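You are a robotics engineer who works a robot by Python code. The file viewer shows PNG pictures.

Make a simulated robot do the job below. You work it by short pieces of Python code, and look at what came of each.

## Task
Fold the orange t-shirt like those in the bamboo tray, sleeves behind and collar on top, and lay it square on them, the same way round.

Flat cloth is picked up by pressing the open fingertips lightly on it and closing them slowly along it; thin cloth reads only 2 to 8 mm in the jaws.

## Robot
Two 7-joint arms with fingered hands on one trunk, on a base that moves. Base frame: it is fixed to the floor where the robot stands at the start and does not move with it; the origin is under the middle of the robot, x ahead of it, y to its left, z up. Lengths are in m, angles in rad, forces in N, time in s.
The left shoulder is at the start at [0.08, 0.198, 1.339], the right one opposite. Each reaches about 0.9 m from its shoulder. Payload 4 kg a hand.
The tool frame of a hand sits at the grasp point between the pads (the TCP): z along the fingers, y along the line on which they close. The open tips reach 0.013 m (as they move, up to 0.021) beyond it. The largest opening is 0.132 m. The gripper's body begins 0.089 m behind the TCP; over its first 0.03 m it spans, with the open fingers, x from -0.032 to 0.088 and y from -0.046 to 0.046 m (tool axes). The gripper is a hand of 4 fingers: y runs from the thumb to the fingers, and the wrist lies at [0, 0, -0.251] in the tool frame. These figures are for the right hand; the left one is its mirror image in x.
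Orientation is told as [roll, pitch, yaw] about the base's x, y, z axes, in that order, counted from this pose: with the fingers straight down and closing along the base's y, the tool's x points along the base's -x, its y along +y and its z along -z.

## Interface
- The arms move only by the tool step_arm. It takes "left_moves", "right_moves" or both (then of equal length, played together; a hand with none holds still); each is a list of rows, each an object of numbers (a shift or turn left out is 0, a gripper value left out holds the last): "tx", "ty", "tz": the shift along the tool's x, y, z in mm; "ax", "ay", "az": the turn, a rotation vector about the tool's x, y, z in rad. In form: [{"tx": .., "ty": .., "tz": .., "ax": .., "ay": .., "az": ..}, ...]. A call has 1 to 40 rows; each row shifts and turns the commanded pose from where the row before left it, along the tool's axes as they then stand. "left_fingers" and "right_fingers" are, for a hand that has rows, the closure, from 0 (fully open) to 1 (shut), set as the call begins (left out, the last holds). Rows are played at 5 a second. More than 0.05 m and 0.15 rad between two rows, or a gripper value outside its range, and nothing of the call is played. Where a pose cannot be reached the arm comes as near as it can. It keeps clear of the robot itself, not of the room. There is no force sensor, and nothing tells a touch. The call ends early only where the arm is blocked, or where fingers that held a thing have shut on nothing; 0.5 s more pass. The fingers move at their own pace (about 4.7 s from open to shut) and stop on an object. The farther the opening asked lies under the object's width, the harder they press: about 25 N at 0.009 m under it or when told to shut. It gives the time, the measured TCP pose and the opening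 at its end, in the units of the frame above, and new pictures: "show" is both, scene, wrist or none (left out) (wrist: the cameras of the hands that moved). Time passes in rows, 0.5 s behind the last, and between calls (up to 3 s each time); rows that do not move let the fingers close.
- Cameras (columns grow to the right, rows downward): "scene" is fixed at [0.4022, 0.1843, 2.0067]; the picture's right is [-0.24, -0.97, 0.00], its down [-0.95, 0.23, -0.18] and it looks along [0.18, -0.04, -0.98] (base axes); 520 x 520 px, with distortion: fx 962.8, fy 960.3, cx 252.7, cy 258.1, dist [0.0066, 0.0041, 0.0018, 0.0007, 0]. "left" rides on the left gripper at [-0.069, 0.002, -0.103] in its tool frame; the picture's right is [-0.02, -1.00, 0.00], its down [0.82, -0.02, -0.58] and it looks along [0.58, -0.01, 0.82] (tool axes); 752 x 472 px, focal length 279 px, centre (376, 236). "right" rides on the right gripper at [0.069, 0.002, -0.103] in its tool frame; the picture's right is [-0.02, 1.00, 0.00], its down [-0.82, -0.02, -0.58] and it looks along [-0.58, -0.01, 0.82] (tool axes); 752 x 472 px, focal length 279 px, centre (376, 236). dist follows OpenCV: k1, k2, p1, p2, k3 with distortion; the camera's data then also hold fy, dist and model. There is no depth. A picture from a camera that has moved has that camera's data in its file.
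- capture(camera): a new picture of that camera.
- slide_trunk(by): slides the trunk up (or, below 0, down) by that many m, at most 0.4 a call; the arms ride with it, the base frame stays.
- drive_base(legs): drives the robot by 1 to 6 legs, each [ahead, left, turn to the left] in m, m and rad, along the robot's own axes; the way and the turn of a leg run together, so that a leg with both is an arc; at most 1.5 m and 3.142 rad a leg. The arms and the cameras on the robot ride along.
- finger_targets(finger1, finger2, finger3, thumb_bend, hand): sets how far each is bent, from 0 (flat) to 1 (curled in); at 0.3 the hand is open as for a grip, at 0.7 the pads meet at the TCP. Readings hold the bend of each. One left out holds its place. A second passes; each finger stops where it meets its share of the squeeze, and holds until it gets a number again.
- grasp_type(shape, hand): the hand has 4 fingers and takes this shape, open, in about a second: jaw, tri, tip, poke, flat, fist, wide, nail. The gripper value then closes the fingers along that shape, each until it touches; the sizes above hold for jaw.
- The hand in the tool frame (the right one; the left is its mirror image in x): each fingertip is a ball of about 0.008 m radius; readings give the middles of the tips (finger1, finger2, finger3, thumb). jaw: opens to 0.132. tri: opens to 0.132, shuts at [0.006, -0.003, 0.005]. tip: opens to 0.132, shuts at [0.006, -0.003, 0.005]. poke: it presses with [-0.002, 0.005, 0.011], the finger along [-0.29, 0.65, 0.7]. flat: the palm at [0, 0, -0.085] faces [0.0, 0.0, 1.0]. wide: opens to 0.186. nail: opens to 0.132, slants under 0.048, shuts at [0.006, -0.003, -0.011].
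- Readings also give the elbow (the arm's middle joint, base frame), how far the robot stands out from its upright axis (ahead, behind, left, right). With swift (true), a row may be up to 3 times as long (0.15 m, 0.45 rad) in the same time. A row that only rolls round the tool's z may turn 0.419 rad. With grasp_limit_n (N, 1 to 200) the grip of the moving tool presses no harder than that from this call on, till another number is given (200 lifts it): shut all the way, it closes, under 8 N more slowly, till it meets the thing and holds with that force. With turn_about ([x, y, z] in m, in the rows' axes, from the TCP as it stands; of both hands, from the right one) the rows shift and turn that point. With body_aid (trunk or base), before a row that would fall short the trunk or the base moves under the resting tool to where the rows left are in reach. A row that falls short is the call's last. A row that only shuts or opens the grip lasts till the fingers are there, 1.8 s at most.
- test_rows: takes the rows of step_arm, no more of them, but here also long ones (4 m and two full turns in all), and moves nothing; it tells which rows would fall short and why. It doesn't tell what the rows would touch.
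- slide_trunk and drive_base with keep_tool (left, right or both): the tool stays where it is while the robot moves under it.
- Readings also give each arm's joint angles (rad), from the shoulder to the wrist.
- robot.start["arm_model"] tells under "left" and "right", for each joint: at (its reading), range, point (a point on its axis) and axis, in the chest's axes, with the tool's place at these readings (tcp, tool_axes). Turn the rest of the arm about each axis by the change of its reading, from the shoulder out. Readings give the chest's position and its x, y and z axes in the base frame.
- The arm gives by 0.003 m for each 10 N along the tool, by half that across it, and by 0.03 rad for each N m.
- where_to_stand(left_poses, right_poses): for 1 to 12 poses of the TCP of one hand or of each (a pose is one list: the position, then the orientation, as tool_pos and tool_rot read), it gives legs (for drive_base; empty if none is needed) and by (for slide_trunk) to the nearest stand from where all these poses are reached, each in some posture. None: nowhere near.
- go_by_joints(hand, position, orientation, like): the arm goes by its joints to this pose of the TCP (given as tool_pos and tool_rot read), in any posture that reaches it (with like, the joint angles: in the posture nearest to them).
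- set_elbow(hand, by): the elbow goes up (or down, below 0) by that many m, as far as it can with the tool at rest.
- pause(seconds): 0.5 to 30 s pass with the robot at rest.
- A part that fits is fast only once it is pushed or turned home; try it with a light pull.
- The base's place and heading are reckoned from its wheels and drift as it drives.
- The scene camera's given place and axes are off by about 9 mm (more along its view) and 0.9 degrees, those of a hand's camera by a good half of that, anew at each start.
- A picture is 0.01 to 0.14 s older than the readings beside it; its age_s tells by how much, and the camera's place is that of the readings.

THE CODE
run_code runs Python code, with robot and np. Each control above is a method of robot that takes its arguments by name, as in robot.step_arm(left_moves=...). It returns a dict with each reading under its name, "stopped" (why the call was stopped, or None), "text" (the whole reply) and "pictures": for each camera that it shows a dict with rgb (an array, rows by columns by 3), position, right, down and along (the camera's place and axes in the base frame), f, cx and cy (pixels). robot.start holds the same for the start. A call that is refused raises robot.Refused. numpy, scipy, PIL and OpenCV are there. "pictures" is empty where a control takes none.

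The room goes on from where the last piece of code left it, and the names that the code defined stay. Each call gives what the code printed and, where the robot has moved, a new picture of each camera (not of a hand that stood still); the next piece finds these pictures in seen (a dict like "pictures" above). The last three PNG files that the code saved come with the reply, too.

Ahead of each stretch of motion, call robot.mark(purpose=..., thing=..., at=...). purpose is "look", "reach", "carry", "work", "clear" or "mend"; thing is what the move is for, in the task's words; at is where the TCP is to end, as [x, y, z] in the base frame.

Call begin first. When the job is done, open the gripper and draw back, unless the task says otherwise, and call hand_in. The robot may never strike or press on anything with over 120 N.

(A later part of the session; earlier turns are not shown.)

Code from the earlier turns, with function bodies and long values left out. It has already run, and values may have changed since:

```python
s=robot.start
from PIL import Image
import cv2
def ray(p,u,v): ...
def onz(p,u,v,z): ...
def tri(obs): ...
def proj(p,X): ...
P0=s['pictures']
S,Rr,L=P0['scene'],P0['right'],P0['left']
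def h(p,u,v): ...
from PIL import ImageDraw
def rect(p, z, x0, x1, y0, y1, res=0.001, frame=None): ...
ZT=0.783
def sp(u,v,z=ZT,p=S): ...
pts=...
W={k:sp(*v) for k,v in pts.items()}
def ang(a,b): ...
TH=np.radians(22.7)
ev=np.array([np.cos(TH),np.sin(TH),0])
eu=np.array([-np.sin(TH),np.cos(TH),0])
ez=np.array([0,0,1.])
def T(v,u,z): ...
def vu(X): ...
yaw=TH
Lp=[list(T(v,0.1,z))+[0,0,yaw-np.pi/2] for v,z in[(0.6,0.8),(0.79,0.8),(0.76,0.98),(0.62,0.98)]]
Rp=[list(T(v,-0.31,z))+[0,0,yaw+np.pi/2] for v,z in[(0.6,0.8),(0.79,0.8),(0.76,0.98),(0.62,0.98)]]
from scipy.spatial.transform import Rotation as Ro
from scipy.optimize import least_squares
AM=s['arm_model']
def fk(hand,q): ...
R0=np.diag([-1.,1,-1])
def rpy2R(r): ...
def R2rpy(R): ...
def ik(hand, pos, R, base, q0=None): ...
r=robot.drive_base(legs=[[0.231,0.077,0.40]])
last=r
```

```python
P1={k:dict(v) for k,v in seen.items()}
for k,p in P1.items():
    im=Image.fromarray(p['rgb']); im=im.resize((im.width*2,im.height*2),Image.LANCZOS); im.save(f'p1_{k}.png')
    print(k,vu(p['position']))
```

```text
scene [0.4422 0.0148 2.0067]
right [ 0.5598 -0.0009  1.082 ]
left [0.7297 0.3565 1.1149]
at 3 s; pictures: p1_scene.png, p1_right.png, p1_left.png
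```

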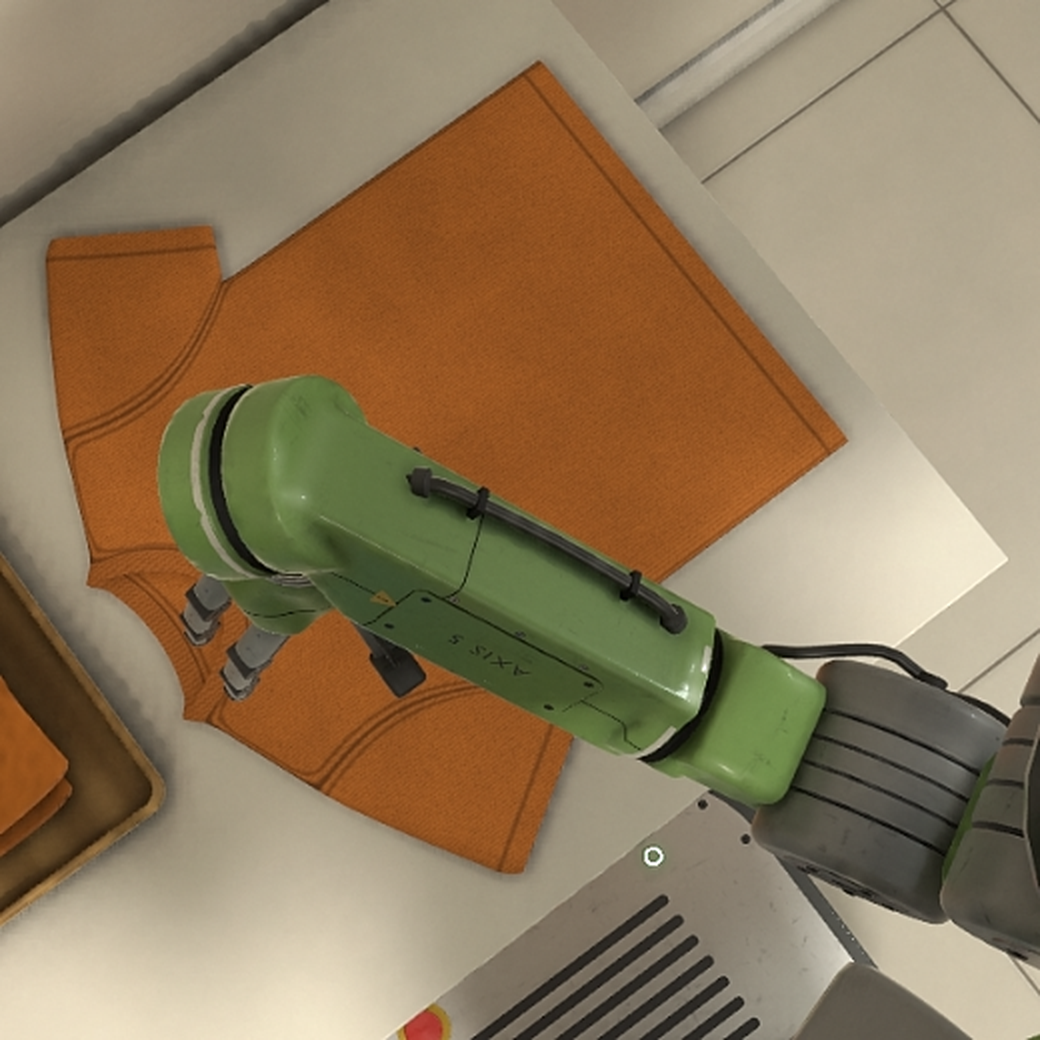

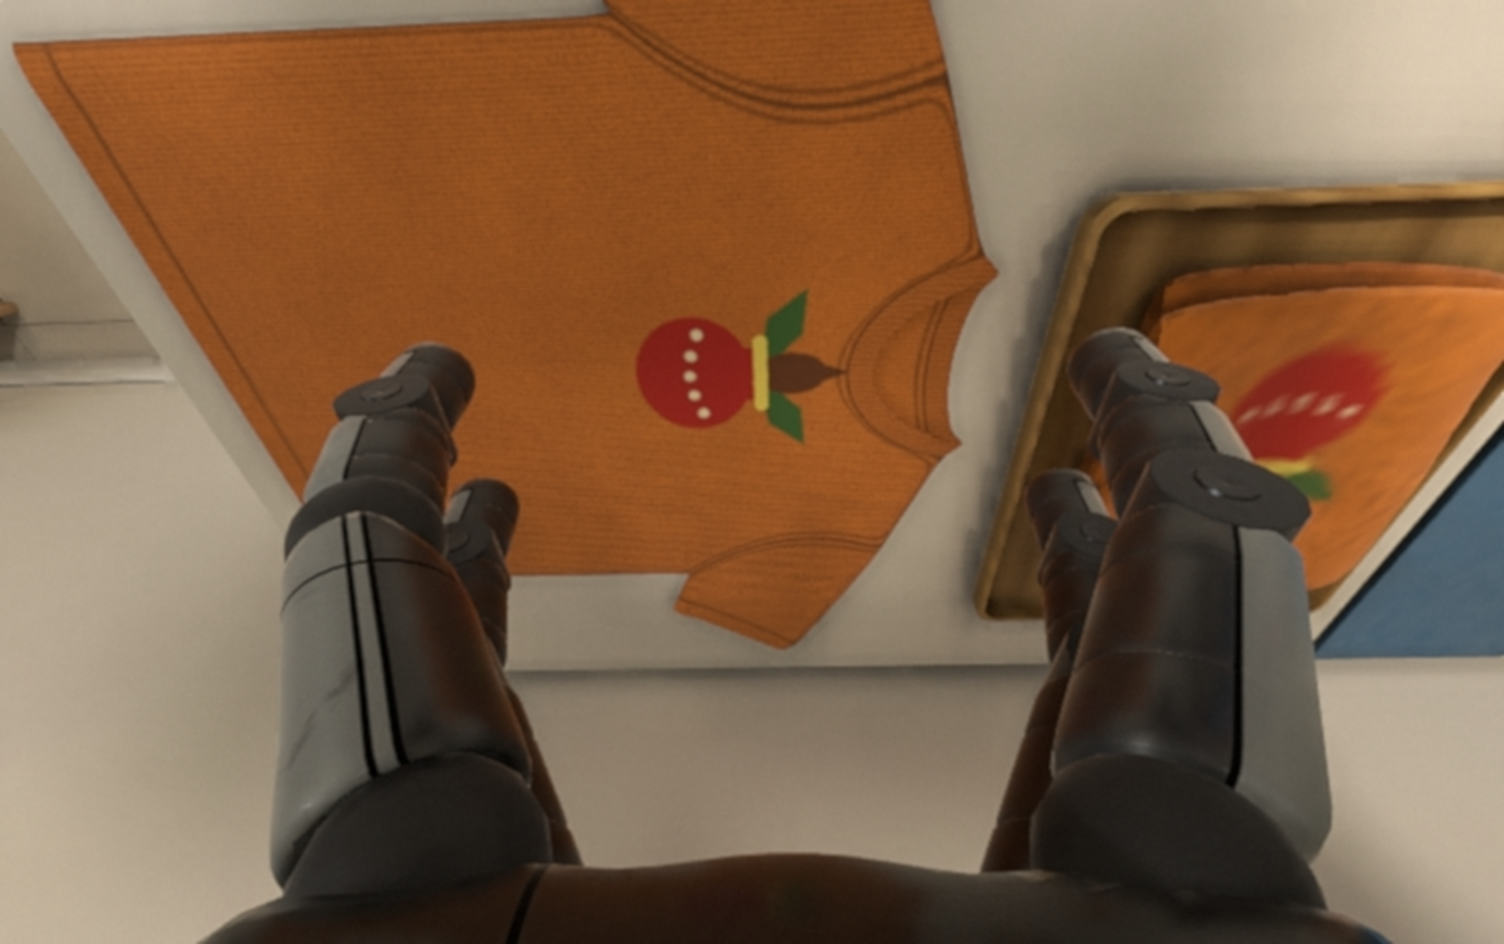

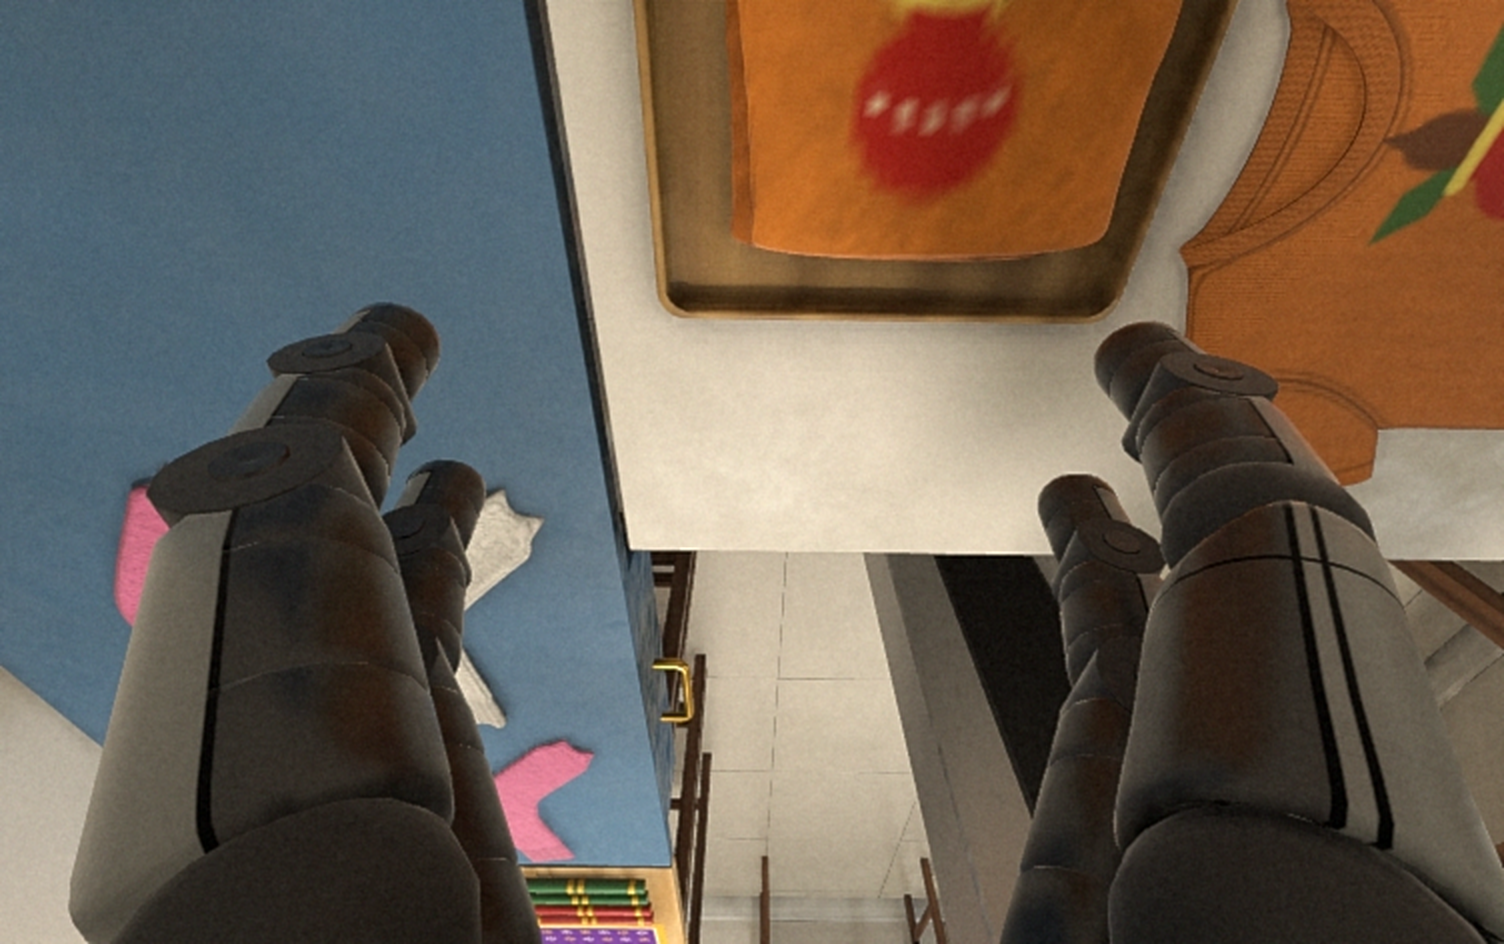

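```python
from scipy.spatial.transform import Slerp
from scipy.interpolate import PchipInterpolator
def Rt(yaw,lean=(0,0)):
    # yaw relative to the table; lean=(toward +v, toward +u) of the wrist, rad
    R=rpy2R([0,0,TH+yaw]);w=ev*lean[0]+eu*lean[1]
    return Ro.from_rotvec(np.cross(ez,w)).as_matrix()@R
def meas(r,hd): return np.array(r[hd+'_tool_pos']),rpy2R(r[hd+'_tool_rot'])
cmd={hd:meas(last,hd) for hd in('left','right')}
def rows_from(start,poses):
    p,R=start;out=[]
    for q,Q in poses:
        t=R.T@(q-p)*1000;a=Ro.from_matrix(R.T@Q).as_rotvec()
        out.append(dict(tx=float(t[0]),ty=float(t[1]),tz=float(t[2]),ax=float(a[0]),ay=float(a[1]),az=float(a[2])));p,R=q,Q
    return out
def ease(n,a=0.25):
    t=(np.arange(n)+.5)/n;w=np.minimum(1,np.minimum(t,1-t)/a+0.15) if a>0 else np.ones(n)
    return np.cumsum(w)/w.sum()
def line(a,b,n,e=0.25):
    sl=Slerp([0,1],Ro.from_matrix([a[1],b[1]]))
    return [(a[0]+(b[0]-a[0])*t,sl(min(t,1)).as_matrix()) for t in ease(n,e)]
def brief(r):
    print('t',r['clock'],'stopped',r['stopped'],'chest z',r['chest position'][2])
    for hd in('left','right'):
        p,R=meas(r,hd);print(hd,'vu',vu(p),'err mm',((vu(p)-vu(cmd[hd][0]))*1000).round(1),'rot err',Ro.from_matrix(R@cmd[hd][1].T).as_rotvec().round(3),'w',r[hd+'_grip_width'],'bend',r[hd+'_bend'],'\n   tips',r[hd+'_fingertips'],'q',r[hd+'_joint angles'])
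LOG=[]
def play(Lp=None,Rp=None,lf=None,rf=None,show='none',test=False,**kw):
    global last
    a={}
    if Lp is not None: a['left_moves']=rows_from(cmd['left'],Lp)
    if Rp is not None: a['right_moves']=rows_from(cmd['right'],Rp)
    if test: 
        t=robot.test_rows(**a);print(t['text']);return t
    if lf is not None:a['left_fingers']=float(lf)
    if rf is not None:a['right_fingers']=float(rf)
    r=robot.step_arm(show=show,**a,**kw)
    if Lp is not None: cmd['left']=Lp[-1]
    if Rp is not None: cmd['right']=Rp[-1]
    last=r;LOG.append(r);brief(r)
    if r['stopped']: print(r['text'])
    return r
Lp=line(cmd['left'],(T(0.72,0.19,1.02),Rt(-np.pi/2)),15)
Rp=line(cmd['right'],(T(0.63,-0.26,0.96),Rt(np.pi/2)),15)
t=play(Lp,Rp,test=True)
```

```text
right hand would fall short: row 12, 13, 14, 15 (row 12: the arm would meet the robot's body; short by 0.02 m and 0.122 rad; another posture of the arm reaches the last pose; with body_aid the robot looks for a place from which the rows are in reach)
left fingertips at the last pose, as now bent (base frame): [[0.665, 0.464, 1.016], [0.651, 0.497, 1.016], [0.515, 0.44, 1.016], [0.529, 0.406, 1.016]]
right fingertips at the last pose, as now bent (base frame): [[0.62, -0.043, 0.955], [0.606, -0.01, 0.955], [0.742, 0.047, 0.955], [0.756, 0.014, 0.955]]
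at 3 s; pictures: scene
```

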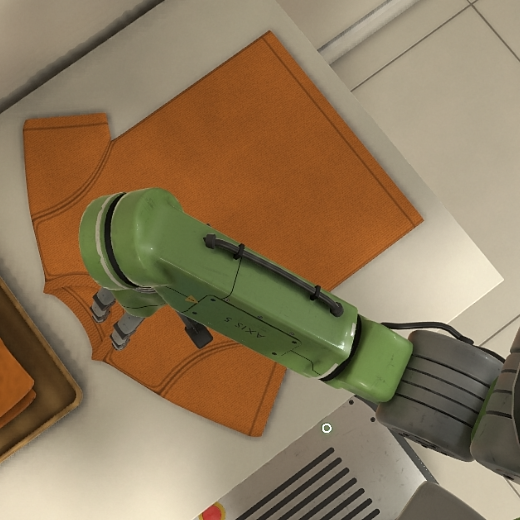

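```python
def chain(start,wps,n=6):
    out=[];a=start
    for w in wps: out+=line(a,w,n,0);a=w
    return out
def tst(Lw=None,Rw=None,n=5):
    a={}
    if Lw is not None:a['left_moves']=rows_from(cmd['left'],chain(cmd['left'],Lw,n))
    if Rw is not None:a['right_moves']=rows_from(cmd['right'],chain(cmd['right'],Rw,n))
    t=robot.test_rows(**a)['text'];print('\n'.join(l for l in t.split('\n') if 'fingertips at' not in l))
Rr_=Rt(np.pi/2);Rl_=Rt(-np.pi/2)
for wp in [(0.68,-0.28,0.95),(0.65,-0.28,0.9),(0.63,-0.29,0.86)]:
    print('R',wp);tst(Rw=[(T(*wp),Rr_),(T(0.607,-0.3,0.80),Rr_),(T(0.77,-0.3,0.98),Rr_),(T(0.58,-0.3,0.8),Rr_),(T(0.55,-0.3,0.8),Rr_)])
print('R far');tst(Rw=[(T(0.70,-0.28,0.95),Rr_),(T(0.78,-0.3,0.80),Rr_),(T(0.68,-0.3,0.95),Rr_),(T(0.61,-0.3,0.98),Rr_),(T(0.58,-0.3,0.98),Rr_)])
print('L');tst(Lw=[(T(0.72,0.19,1.02),Rl_),(T(0.607,0.06,0.80),Rl_),(T(0.77,0.06,0.98),Rl_),(T(0.58,0.06,0.8),Rl_),(T(0.55,0.06,0.8),Rl_)])
print('L far');tst(Lw=[(T(0.72,0.19,1.02),Rl_),(T(0.78,0.06,0.80),Rl_),(T(0.68,0.06,0.95),Rl_),(T(0.61,0.06,0.98),Rl_),(T(0.58,0.06,0.98),Rl_)])
```

```text
R (0.68, -0.28, 0.95)
every row is in reach
R (0.65, -0.28, 0.9)
right hand would fall short: row 4 (row 4: the arm would meet the robot's body; short by 0.016 m and 0.087 rad; another posture of the arm reaches the last pose; with body_aid the robot looks for a place from which the rows are in reach)
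R (0.63, -0.29, 0.86)
right hand would fall short: row 4 (row 4: the arm would meet the robot's body; short by 0.028 m and 0.14 rad; another posture of the arm reaches the last pose; with body_aid the robot looks for a place from which the rows are in reach)
R far
right hand would fall short: row 20, 21, 22, 23, 24, 25 (row 20: the arm would meet the robot's body; short by 0.015 m and 0.0 rad; the last pose is in reach with the trunk moved by 0.05 m; with body_aid the robot looks for a place from which the rows are in reach)
L
left hand would fall short: row 9, 10, 11, 12, 13, 14, 15, 16, 17, 18, 19, 20, 21, 22, 23, 24, 25 (row 9: the arm would meet the other arm; short by 0.008 m and 0.0 rad; another posture of the arm reaches the last pose; with body_aid the robot looks for a place from which the rows are in reach)
L far
left hand would fall short: row 15, 16, 17, 18, 19, 20, 21, 22, 23, 24, 25 (row 15: the arm would meet the other arm; short by 0.017 m and 0.0 rad; no clear posture reaches the last pose from here; it does with the base 0.1 m ahead and 0.0 to the left; it does with the tool turned by [0.105, -0.244, 0.0] rad about the base axes; with body_aid the robot looks for a place from which the rows are in reach)
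at 3 s; pictures: scene
```

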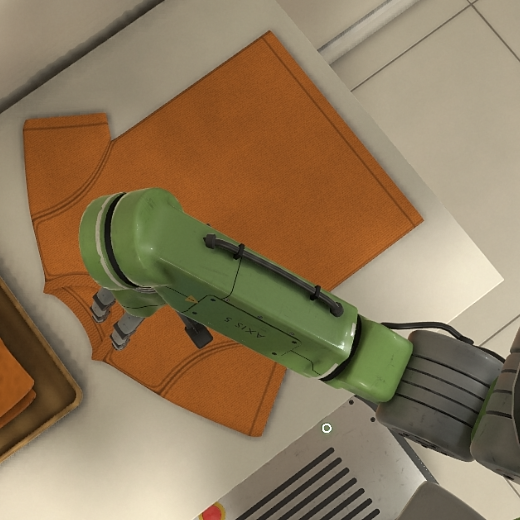

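```python
Lp=line(cmd['left'],(T(0.72,0.19,1.02),Rl_),15)
Rp=line(cmd['right'],(T(0.675,-0.28,0.95),Rr_),15)
t=play(Lp,Rp,test=True)
if 'every row' in t['text']:
    robot.mark(purpose='reach',thing='orange t-shirt',at=list(T(0.607,0.065,0.8)))
    r=play(Lp,Rp,rf=0.6,show='both')
    P2=r['pictures']
    for k,p in P2.items():
        im=Image.fromarray(p['rgb']); im=im.resize((im.width*2,im.height*2),Image.LANCZOS); im.save(f'p2_{k}.png')
```

```text
every row is in reach
left fingertips at the last pose, as now bent (base frame): [[0.665, 0.464, 1.016], [0.651, 0.497, 1.016], [0.515, 0.44, 1.016], [0.529, 0.406, 1.016]]
right fingertips at the last pose, as now bent (base frame): [[0.669, -0.044, 0.945], [0.655, -0.011, 0.945], [0.791, 0.046, 0.945], [0.805, 0.013, 0.945]]
t 6.7 stopped None chest z 1.3353
left vu [0.7188 0.1893 1.0207] err mm [-1.2 -0.7  0.7] rot err [ 0.001 -0.002  0.002] w 0.132 bend [0.3, 0.3, 0.3, 0.3] 
   tips [[-0.018, 0.0746, 0.0052], [0.0182, 0.0742, 0.0048], [0.0178, -0.0741, 0.0048], [-0.0182, -0.074, 0.0047]] q [-0.082, -0.379, 1.62, 0.827, 1.312, -2.88, 1.405]
right vu [ 0.674  -0.2802  0.9498] err mm [-1.  -0.2 -0.2] rot err [0.005 0.    0.   ] w 0.0529 bend [0.54, 0.54, 0.54, 0.54] 
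   tips [[0.0182, 0.0342, 0.0054], [-0.0178, 0.0336, 0.0048], [-0.018, -0.0336, 0.0053], [0.0185, -0.0341, 0.006]] q [0.298, -0.583, 1.581, 0.911, 2.196, 2.457, -1.257]
at 7 s; pictures: scene, right, left, p2_scene.png, p2_right.png, p2_left.png
```

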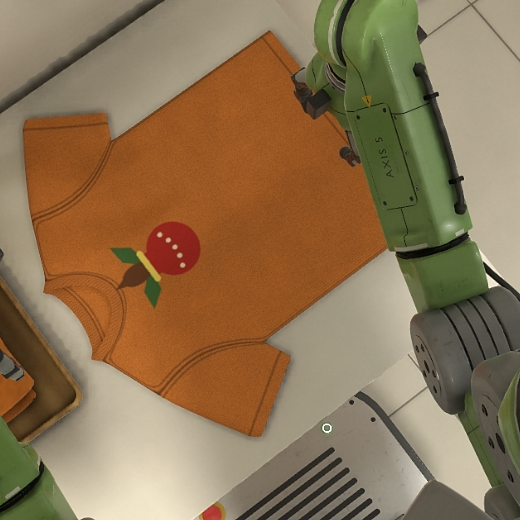

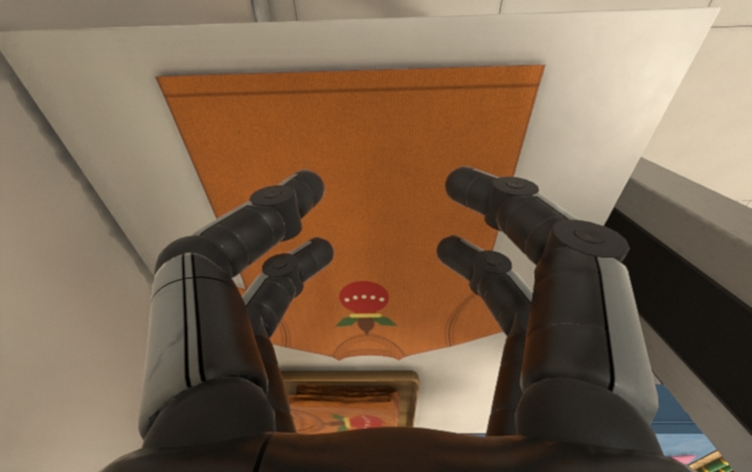

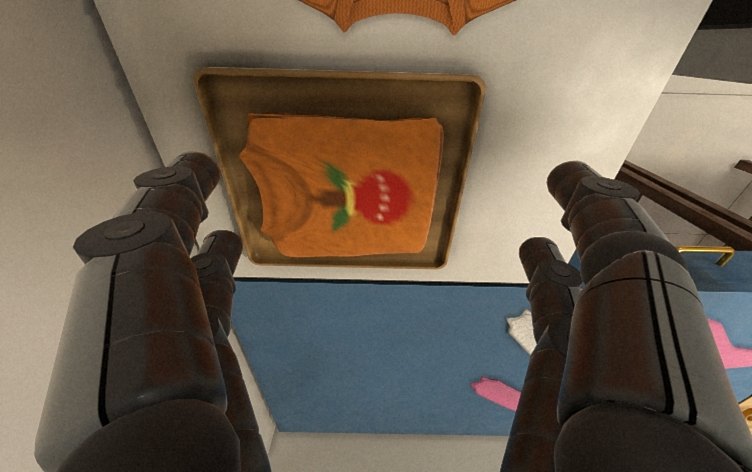

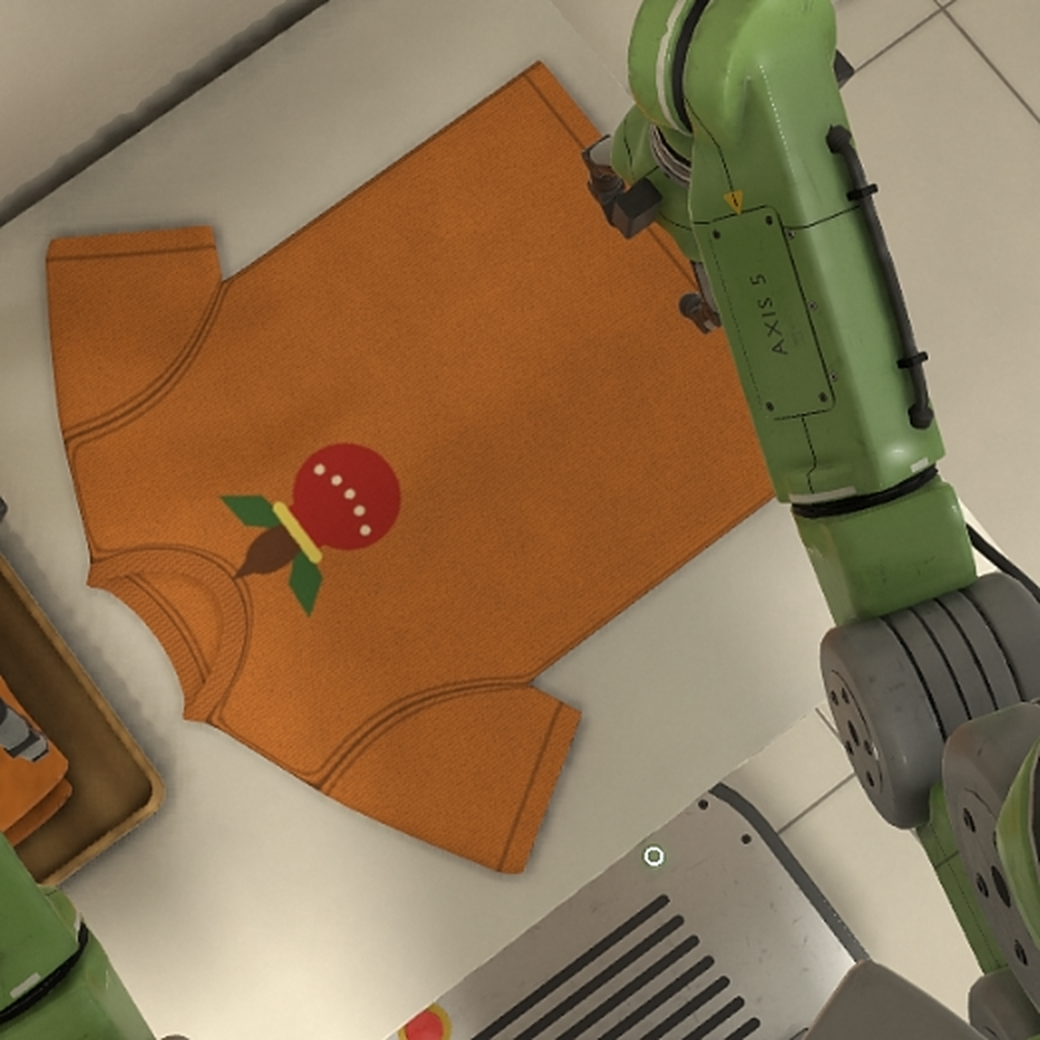

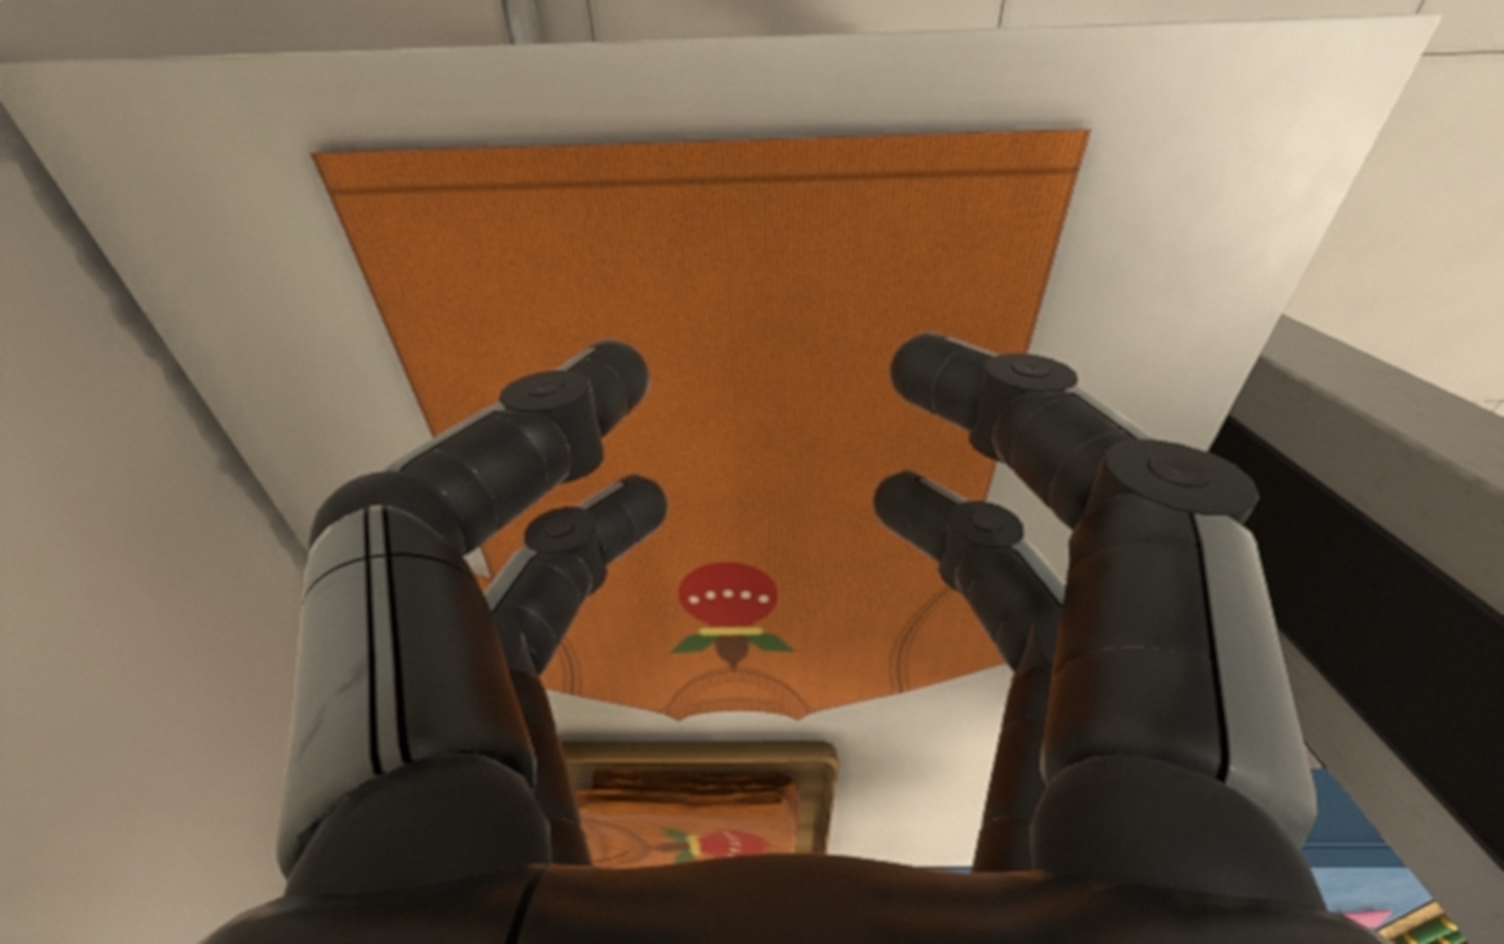

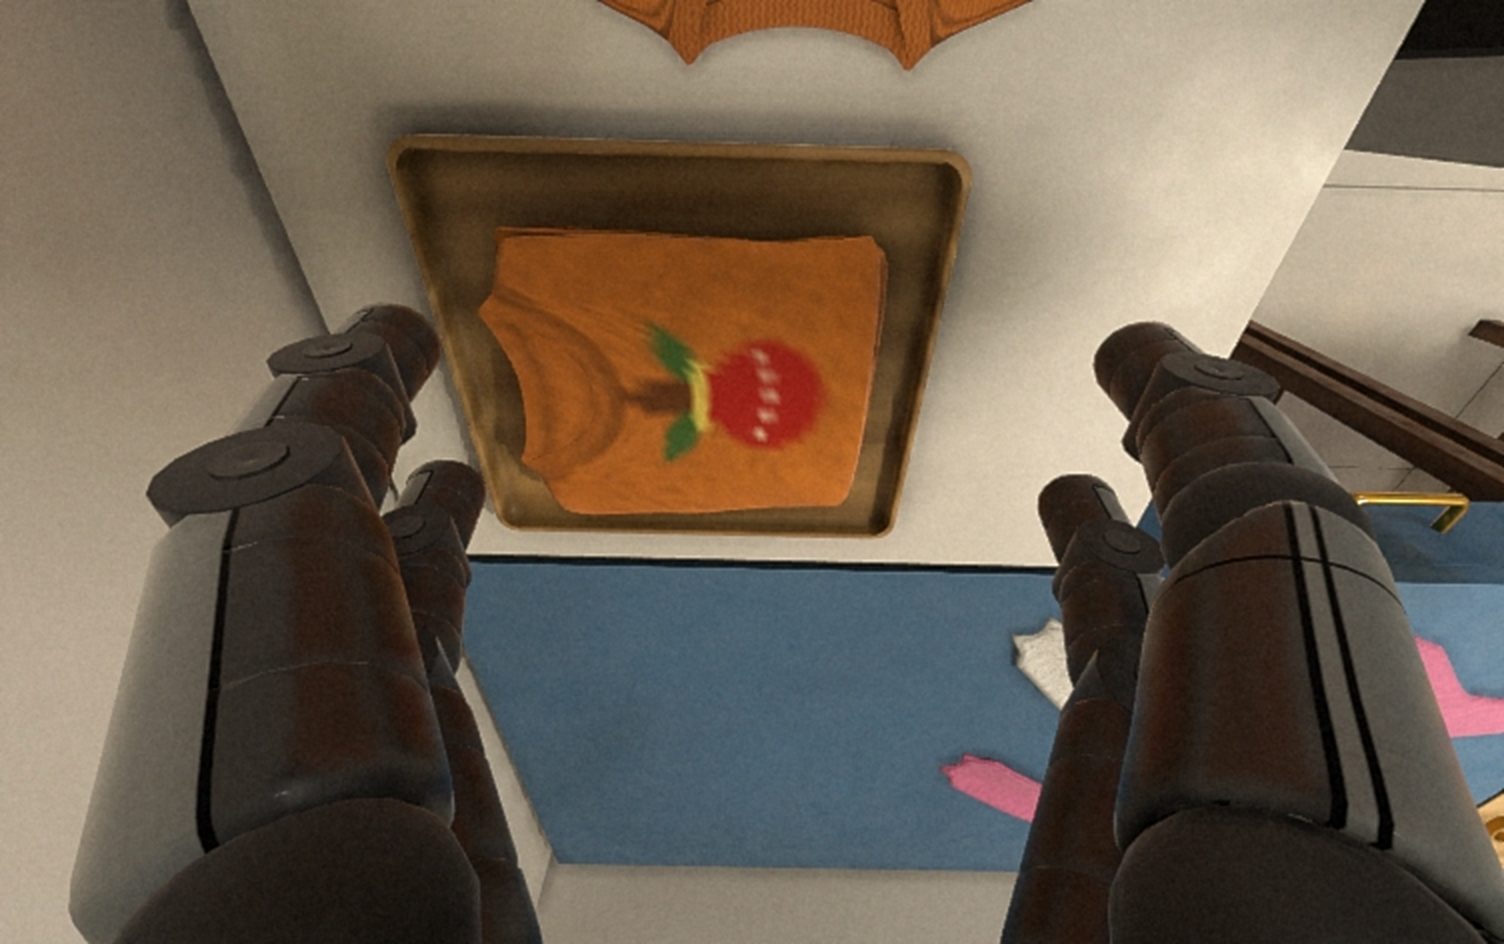

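```python
V={'S':(P0['scene'],'scene',0),'R0':(P0['right'],'right',1),'L0':(P0['left'],'left',1),'R1':(P1['right'],'right',0),'L1':(P1['left'],'left',0),'R2':(P2['right'],'right',0),'L2':(P2['left'],'left',0)}
OB={'hemN':dict(S=(847,440),R0=(682,570),R1=(13,43),R2=(1090,129)),
'hemF':dict(S=(540,61),R0=(828,768),R2=(312,154)),
'colN':dict(S=(186,718),R0=(1342,487),R1=(998,272),L1=(1180,248),L2=(909,71),R2=(801,721)),
'colF':dict(S=(87,583),R0=(1322,590),R1=(962,443),L2=(690,66),R2=(679,721)),
'tabC':dict(S=(1007,560),R2=(1441,15)),
'slvN_lo':dict(S=(581,712),R0=(1003,418),L0=(1227,50)),
'slvN_tip':dict(S=(522,872),R0=(1168,275),L0=(1033,241)),
'slvF_lo':dict(S=(213,226),R1=(675,608)),
'slvF_tip':dict(S=(50,240),R1=(785,649)),
'pitN':dict(S=(530,681),R1=(608,15),L1=(1378,430),R0=(1032,455)),
'pitF':dict(S=(224,283),R1=(688,573)),
'leafF':dict(S=(220,496),R1=(803,443),R2=(671,653)),
'leafN':dict(S=(311,616),R1=(808,289),L1=(1370,243),R2=(795,651)),
'stem':dict(S=(235,579),R1=(846,372),L1=(1388,141))}
for i,(a,b,c) in enumerate(zip([(319,469),(337,480),(350,494),(359,511),(365,530)],[(703,413),(694,395),(690,376),(690,356),(696,335)],[(694,599),(711,595),(728,593),(746,594),(763,599)])): OB[f'd{i}']=dict(S=a,R1=b,R2=c)
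flat=list(OB)
for i,(a,b,c) in enumerate(zip([(995,102),(964,112),(934,118),(906,112),(877,104)],[(759,357),(768,376),(769,394),(768,416),(762,434)],[(1250,412),(1277,407),(1300,403),(1325,405),(1350,411)])): OB[f'sd{i}']=dict(L1=a,L2=b,R1=c)
OB['stNR']=dict(S=(67,768),L1=(1104,238),L2=(874,238),R1=(1160,314))
OB['stNL']=dict(L1=(754,245),L2=(846,503),L0=(172,86))
OB['trNR']=dict(S=(163,803),L1=(1112,315),L2=(965,157),R1=(1103,203))
OB['trNL']=dict(L1=(668,312),L2=(888,533),L0=(222,219))
OB['trFR']=dict(R1=(980,614),L2=(393,142),R0=(1357,692))
def corr(p,c,drift=None):
    A=np.c_[p['right'],p['down'],p['along']];q=dict(p)
    pos=np.array(p['position'])+A@c[:3];A=A@Ro.from_rotvec(c[3:]).as_matrix()
    if drift is not None:
        Rz=Ro.from_euler('z',drift[2]).as_matrix();pos=Rz@pos+np.r_[drift[:2],0];A=Rz@A
    q.update(position=pos,right=A[:,0],down=A[:,1],along=A[:,2]);return q
def bundle(V,OB,flat,extra=None):
    names=list(OB);X0=[tri([h(V[k][0],*uv) for k,uv in OB[n].items()])[0] for n in names]
    ci={'scene':0,'left':6,'right':12}
    def f(x):
        res=[x[0:3]/0.008,x[3:6]/0.01,x[6:9]/0.003,x[9:12]/0.006,x[12:15]/0.003,x[15:18]/0.006,x[18:20]/0.004,x[20:21]/0.008]
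        C={k:corr(p,x[ci[c]:ci[c]+6],x[18:21] if d else None) for k,(p,c,d) in V.items()}
        X=x[22:].reshape(-1,3)
        for n,Xn in zip(names,X):
            for k,uv in OB[n].items():
                res.append((proj(C[k],Xn)[0][0]-(np.array(uv)/2-.25))/(0.7 if n in flat else 2))
            if n in flat: res.append([(Xn[2]-x[21])/0.001])
        if extra: res+=extra(x,C)
        return np.concatenate(res)
    r=least_squares(f,np.r_[np.zeros(21),0.783,np.ravel(X0)],loss='soft_l1',x_scale=0.005)
    cov=np.linalg.inv(r.jac.T@r.jac)
    print('rms',np.sqrt(np.mean(r.fun**2)),'z',r.x[21],'+-',np.sqrt(cov[21,21]));print(r.x[:18].reshape(3,6),r.x[18:21])
    return {c:r.x[i:i+6] for c,i in ci.items()},dict(zip(names,r.x[22:].reshape(-1,3))),r.x[21]
CC,PT,ZS=bundle(V,OB,flat)
for n in PT: print(n,vu(PT[n]))
```

```text
rms 0.6467076621253213 z 0.7843772151594356 +- 0.0033751648097828132
[[-0.0059 -0.002   0.0089 -0.0011  0.0013  0.0136]
 [-0.0024  0.0001  0.0044 -0.0075 -0.0072 -0.0006]
 [-0.0041  0.003  -0.0024 -0.0037 -0.0051  0.0031]] [-0.0009 -0.0006  0.0055]
hemN [ 0.5365 -0.3243  0.7839]
hemF [ 0.865  -0.3253  0.7841]
colN [0.6491 0.1204 0.7832]
colF [0.7566 0.1205 0.7836]
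tabC [ 0.4151 -0.3574  0.7832]
slvN_lo [ 0.501  -0.0803  0.7845]
slvN_tip [0.4461 0.0113 0.7858]
slvF_lo [ 0.9033 -0.0823  0.7845]
slvF_tip [0.96   0.0077 0.7841]
pitN [ 0.5366 -0.0662  0.7838]
pitF [ 0.8663 -0.0662  0.7842]
leafF [0.7516 0.0193 0.7846]
leafN [0.6541 0.0195 0.7848]
stem [0.7027 0.0431 0.7852]
d0 [ 0.7276 -0.0421  0.7846]
d1 [ 0.7149 -0.0467  0.7848]
d2 [ 0.7025 -0.0479  0.7846]
d3 [ 0.6899 -0.0463  0.7846]
d4 [ 0.6776 -0.0417  0.7848]
sd0 [0.7177 0.2561 0.8208]
sd1 [0.7137 0.2683 0.8212]
sd2 [0.7118 0.2805 0.82  ]
sd3 [0.7133 0.2937 0.8213]
sd4 [0.7163 0.3069 0.8227]
stNR [0.6623 0.189  0.8204]
stNL [0.6571 0.3596 0.8247]
trNR [0.6158 0.1561 0.7988]
trNL [0.6145 0.4083 0.8   ]
trFR [0.9076 0.1564 0.7938]
at 7 s; pictures: none, as the robot has not moved
```

```python
def C_(p,c): return corr(p,CC[c])
def top(p,c,z,v0=0.38,v1=1.02,u0=-0.4,u1=0.48,res=0.001,grid=0.05):
    p=C_(p,c)
    vs=np.arange(v1,v0,-res);us=np.arange(u1,u0,-res)
    A,B=np.meshgrid(vs,us,indexing='ij')
    Pn=A.reshape(-1,1)*ev+B.reshape(-1,1)*eu+z*ez
    uv,d=proj(p,Pn);uv[d<0.02]=-1
    m=uv.reshape(A.shape+(2,)).astype(np.float32)
    im=Image.fromarray(cv2.remap(p['rgb'],m[...,0],m[...,1],cv2.INTER_CUBIC)).convert('RGBA')
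    ov=Image.new('RGBA',im.size);dr=ImageDraw.Draw(ov)
    for x in np.arange(np.ceil(v0/grid)*grid,v1,grid):
        r=(v1-x)/res;dr.line([(0,r),(im.width,r)],fill=(0,200,255,70));dr.text((2,r+1),f'{x:.2f}',fill=(0,60,255,255))
    for y in np.arange(np.ceil(u0/grid)*grid,u1,grid):
        c_=(u1-y)/res;dr.line([(c_,0),(c_,im.height)],fill=(0,200,255,70));dr.text((c_+2,2),f'{y:.2f}',fill=(0,60,255,255))
    return Image.alpha_composite(im,ov).convert('RGB')
top(P2['left'],'left',0.821,0.58,0.96,0.1,0.46,0.0004,0.02).save('a.png')
top(P0['scene'],'scene',0.784,res=0.0008).save('b.png')
Image.fromarray(P2['right']['rgb'][360:440,270:430]).resize((1120,560),Image.BICUBIC).save('c.png')
```

```text
at 7 s; pictures: a.png, b.png, c.png
```

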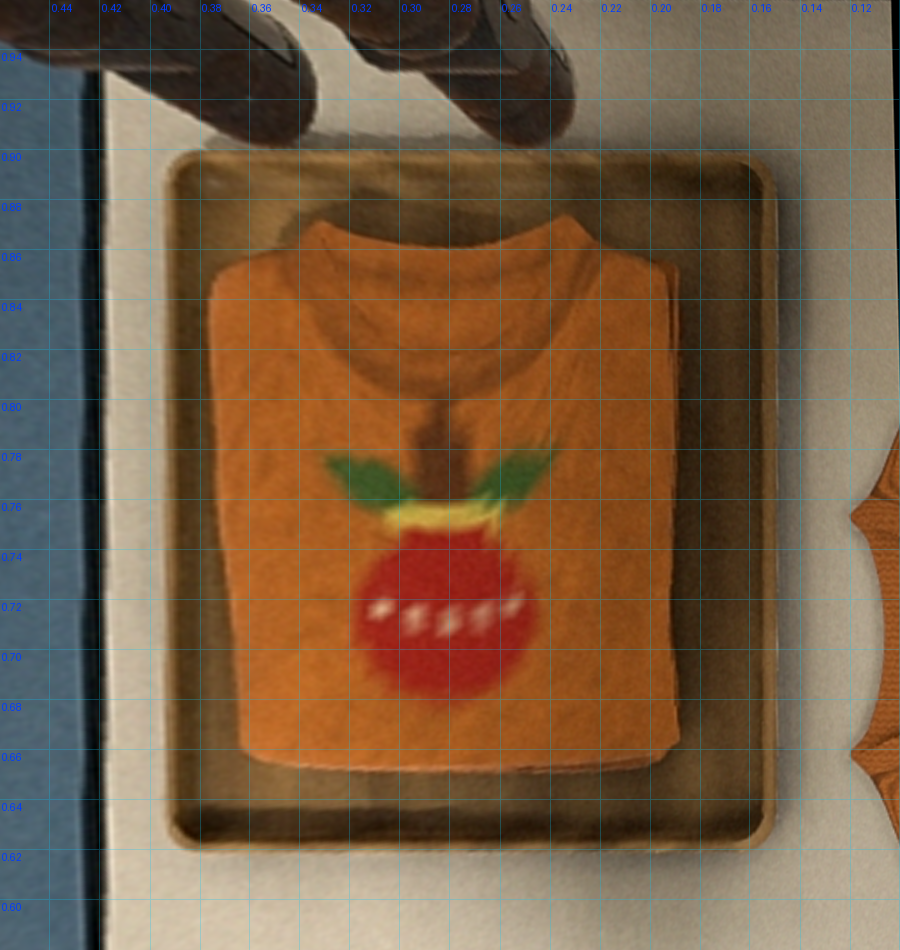

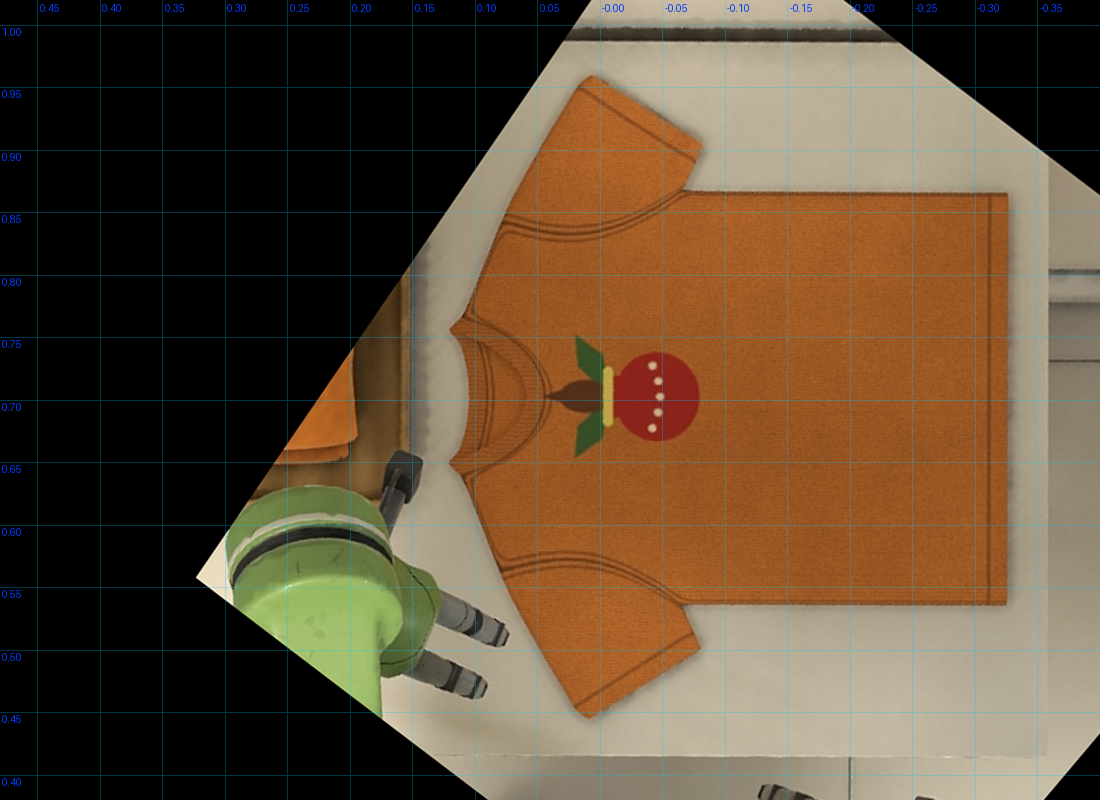

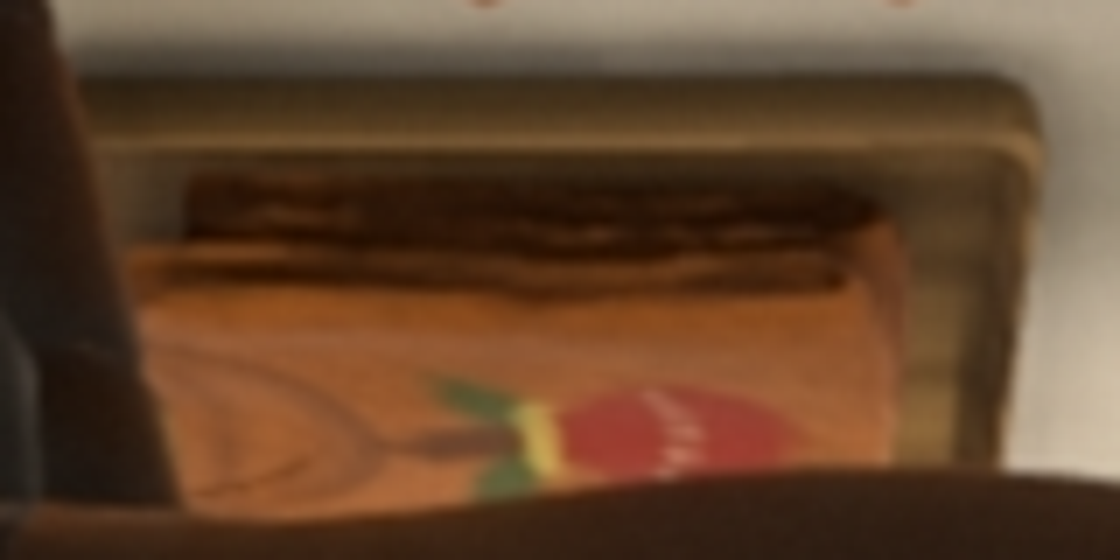

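```python
from scipy.interpolate import CubicSpline
def spline(start,wps,n,e=0.25,knots=None):
    P=np.array([start[0]]+[w[0] for w in wps]);Rs=Ro.from_matrix([start[1]]+[w[1] for w in wps])
    if knots is None:
        d=np.linalg.norm(np.diff(P,axis=0),axis=1)+0.05*(Rs[:-1].inv()*Rs[1:]).magnitude()+1e-6
        k=np.r_[0,np.cumsum(d)]/d.sum()
    else: k=np.array(knots,float)/knots[-1]
    Q=np.array([vu(p) for p in P]);f=PchipInterpolator(k,Q);sl=Slerp(k,Rs)
    return [(T(*f(min(t,1))),sl(min(t,1)).as_matrix()) for t in ease(n,e)]
def hold(pose,n): return [pose]*n
vN=0.611;uL=0.055;uR=-0.295
Lp=spline(cmd['left'],[(T(0.64,0.085,0.89),Rl_),(T(vN,uL,0.83),Rl_),(T(vN,uL,0.804),Rl_)],16,knots=[0,0.58,0.83,1])
Rp=spline(cmd['right'],[(T(0.635,-0.29,0.875),Rr_),(T(vN,uR,0.83),Rr_),(T(vN,uR,0.804),Rr_)],16,knots=[0,0.55,0.83,1])
t=play(Lp,Rp,test=True)
if 'every row' in t['text']:
    robot.mark(purpose='reach',thing='orange t-shirt',at=list(T(vN,uL,0.798)))
    r=play(Lp,Rp,lf=0.6,show='both');P3=r['pictures']
```

```text
every row is in reach
left fingertips at the last pose, as now bent (base frame): [[0.617, 0.297, 0.8], [0.603, 0.331, 0.8], [0.466, 0.273, 0.8], [0.48, 0.24, 0.8]]
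right fingertips at the last pose, as now bent (base frame): [[0.653, -0.067, 0.799], [0.639, -0.034, 0.799], [0.701, -0.008, 0.799], [0.715, -0.041, 0.799]]
t 10.3 stopped None chest z 1.3315
left vu [0.6098 0.0542 0.8045] err mm [-1.2 -0.8  0.5] rot err [ 0.003 -0.001 -0.   ] w 0.0523 bend [0.54, 0.54, 0.54, 0.54] 
   tips [[-0.0186, 0.0336, 0.0065], [0.0183, 0.0338, 0.0063], [0.0176, -0.0345, 0.0062], [-0.0182, -0.0344, 0.0053]] q [-0.532, -0.536, 1.019, 1.208, 0.707, -2.086, 1.25]
right vu [ 0.6103 -0.2954  0.8041] err mm [-0.7 -0.4  0.1] rot err [ 0.004 -0.001  0.   ] w 0.0529 bend [0.54, 0.54, 0.54, 0.54] 
   tips [[0.0182, 0.0342, 0.0054], [-0.0178, 0.0336, 0.0048], [-0.018, -0.0336, 0.0053], [0.0185, -0.0341, 0.006]] q [0.405, -0.677, 1.183, 1.134, 2.48, 2.009, -1.079]
at 10 s; pictures: scene, right, left
```

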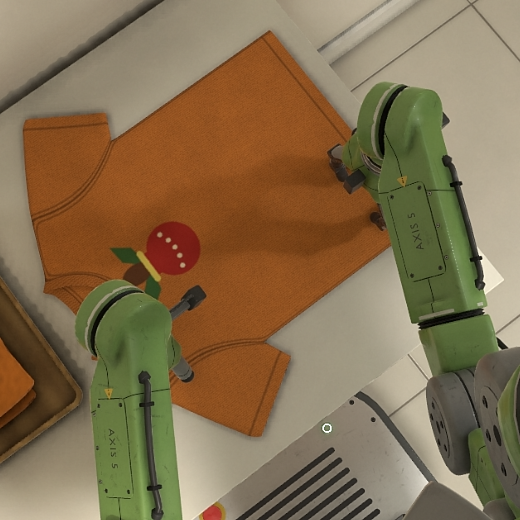

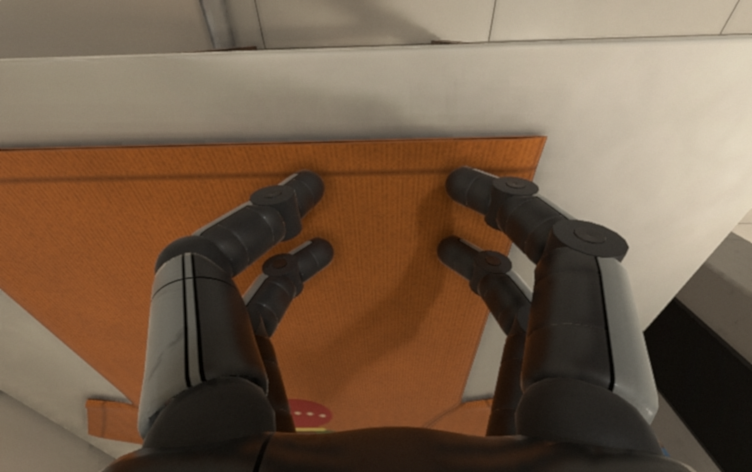

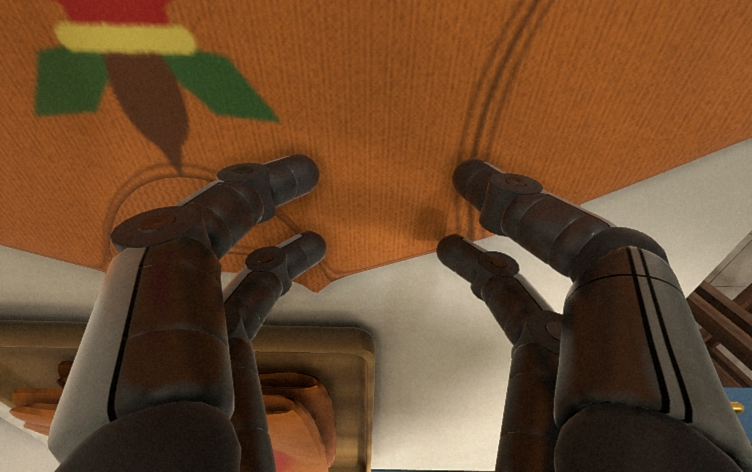

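```python
V['L3']=(P3['left'],'left',0);V['R3']=(P3['right'],'right',0)
def add(n,k,u,v): OB[n][k]=(2*u+.5,2*v+.5)
add('leafN','L3',280,122);add('leafF','L3',34,115);add('stem','L3',180,171);add('colN','L3',317,293)
add('hemN','R3',546,137);add('slvF_lo','R3',87,400);add('pitN','R3',463,400);add('pitF','R3',138,404)
def tips(r,hd):
    p,R=meas(r,hd);return p+np.array(r[hd+'_fingertips'])@R.T
for hd in('left','right'):
    im=Image.fromarray(P3[hd]['rgb']).resize((752*2,472*2),Image.LANCZOS);dr=ImageDraw.Draw(im)
    uv,d=proj(C_(P3[hd],hd),tips(last,hd));print(hd,uv,d)
    for (u,v),dd in zip(uv,d):
        rr=0.008/dd*279*2;u=2*u+.5;v=2*v+.5;dr.ellipse([u-rr,v-rr,u+rr,v+rr],outline=(0,255,0))
    im.crop((400,200,1100,700)).resize((1400,1000)).save(hd+'.png')
CC,PT,ZS=bundle(V,OB,flat)
for n in ['hemN','colN','stem','pitN','sd2']: print(n,vu(PT[n]))
```

```text
left [[304.958  179.3202]
 [313.9067 249.939 ]
 [453.9581 251.9823]
 [470.5349 185.4755]] [0.1145 0.1358 0.1361 0.1144]
right [[463.0979 176.1395]
 [451.2708 243.9122]
 [318.1784 246.6623]
 [304.6711 179.2248]] [0.1195 0.1399 0.1417 0.121 ]
rms 0.7982615512571165 z 0.782204479980918 +- 0.003280802501910261
[[-0.0042 -0.0018  0.0073 -0.0014  0.0004  0.0121]
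 [-0.0024  0.0023  0.0093  0.0032 -0.0052 -0.0016]
 [-0.004   0.0014 -0.002  -0.0047 -0.0048  0.0022]] [-0.0012 -0.0016  0.005 ]
hemN [ 0.5364 -0.3254  0.7817]
colN [0.6486 0.121  0.7809]
stem [0.7025 0.0424 0.7824]
pitN [ 0.5355 -0.0668  0.78  ]
sd2 [0.7107 0.2806 0.8188]
at 10 s; pictures: left.png, right.png
```

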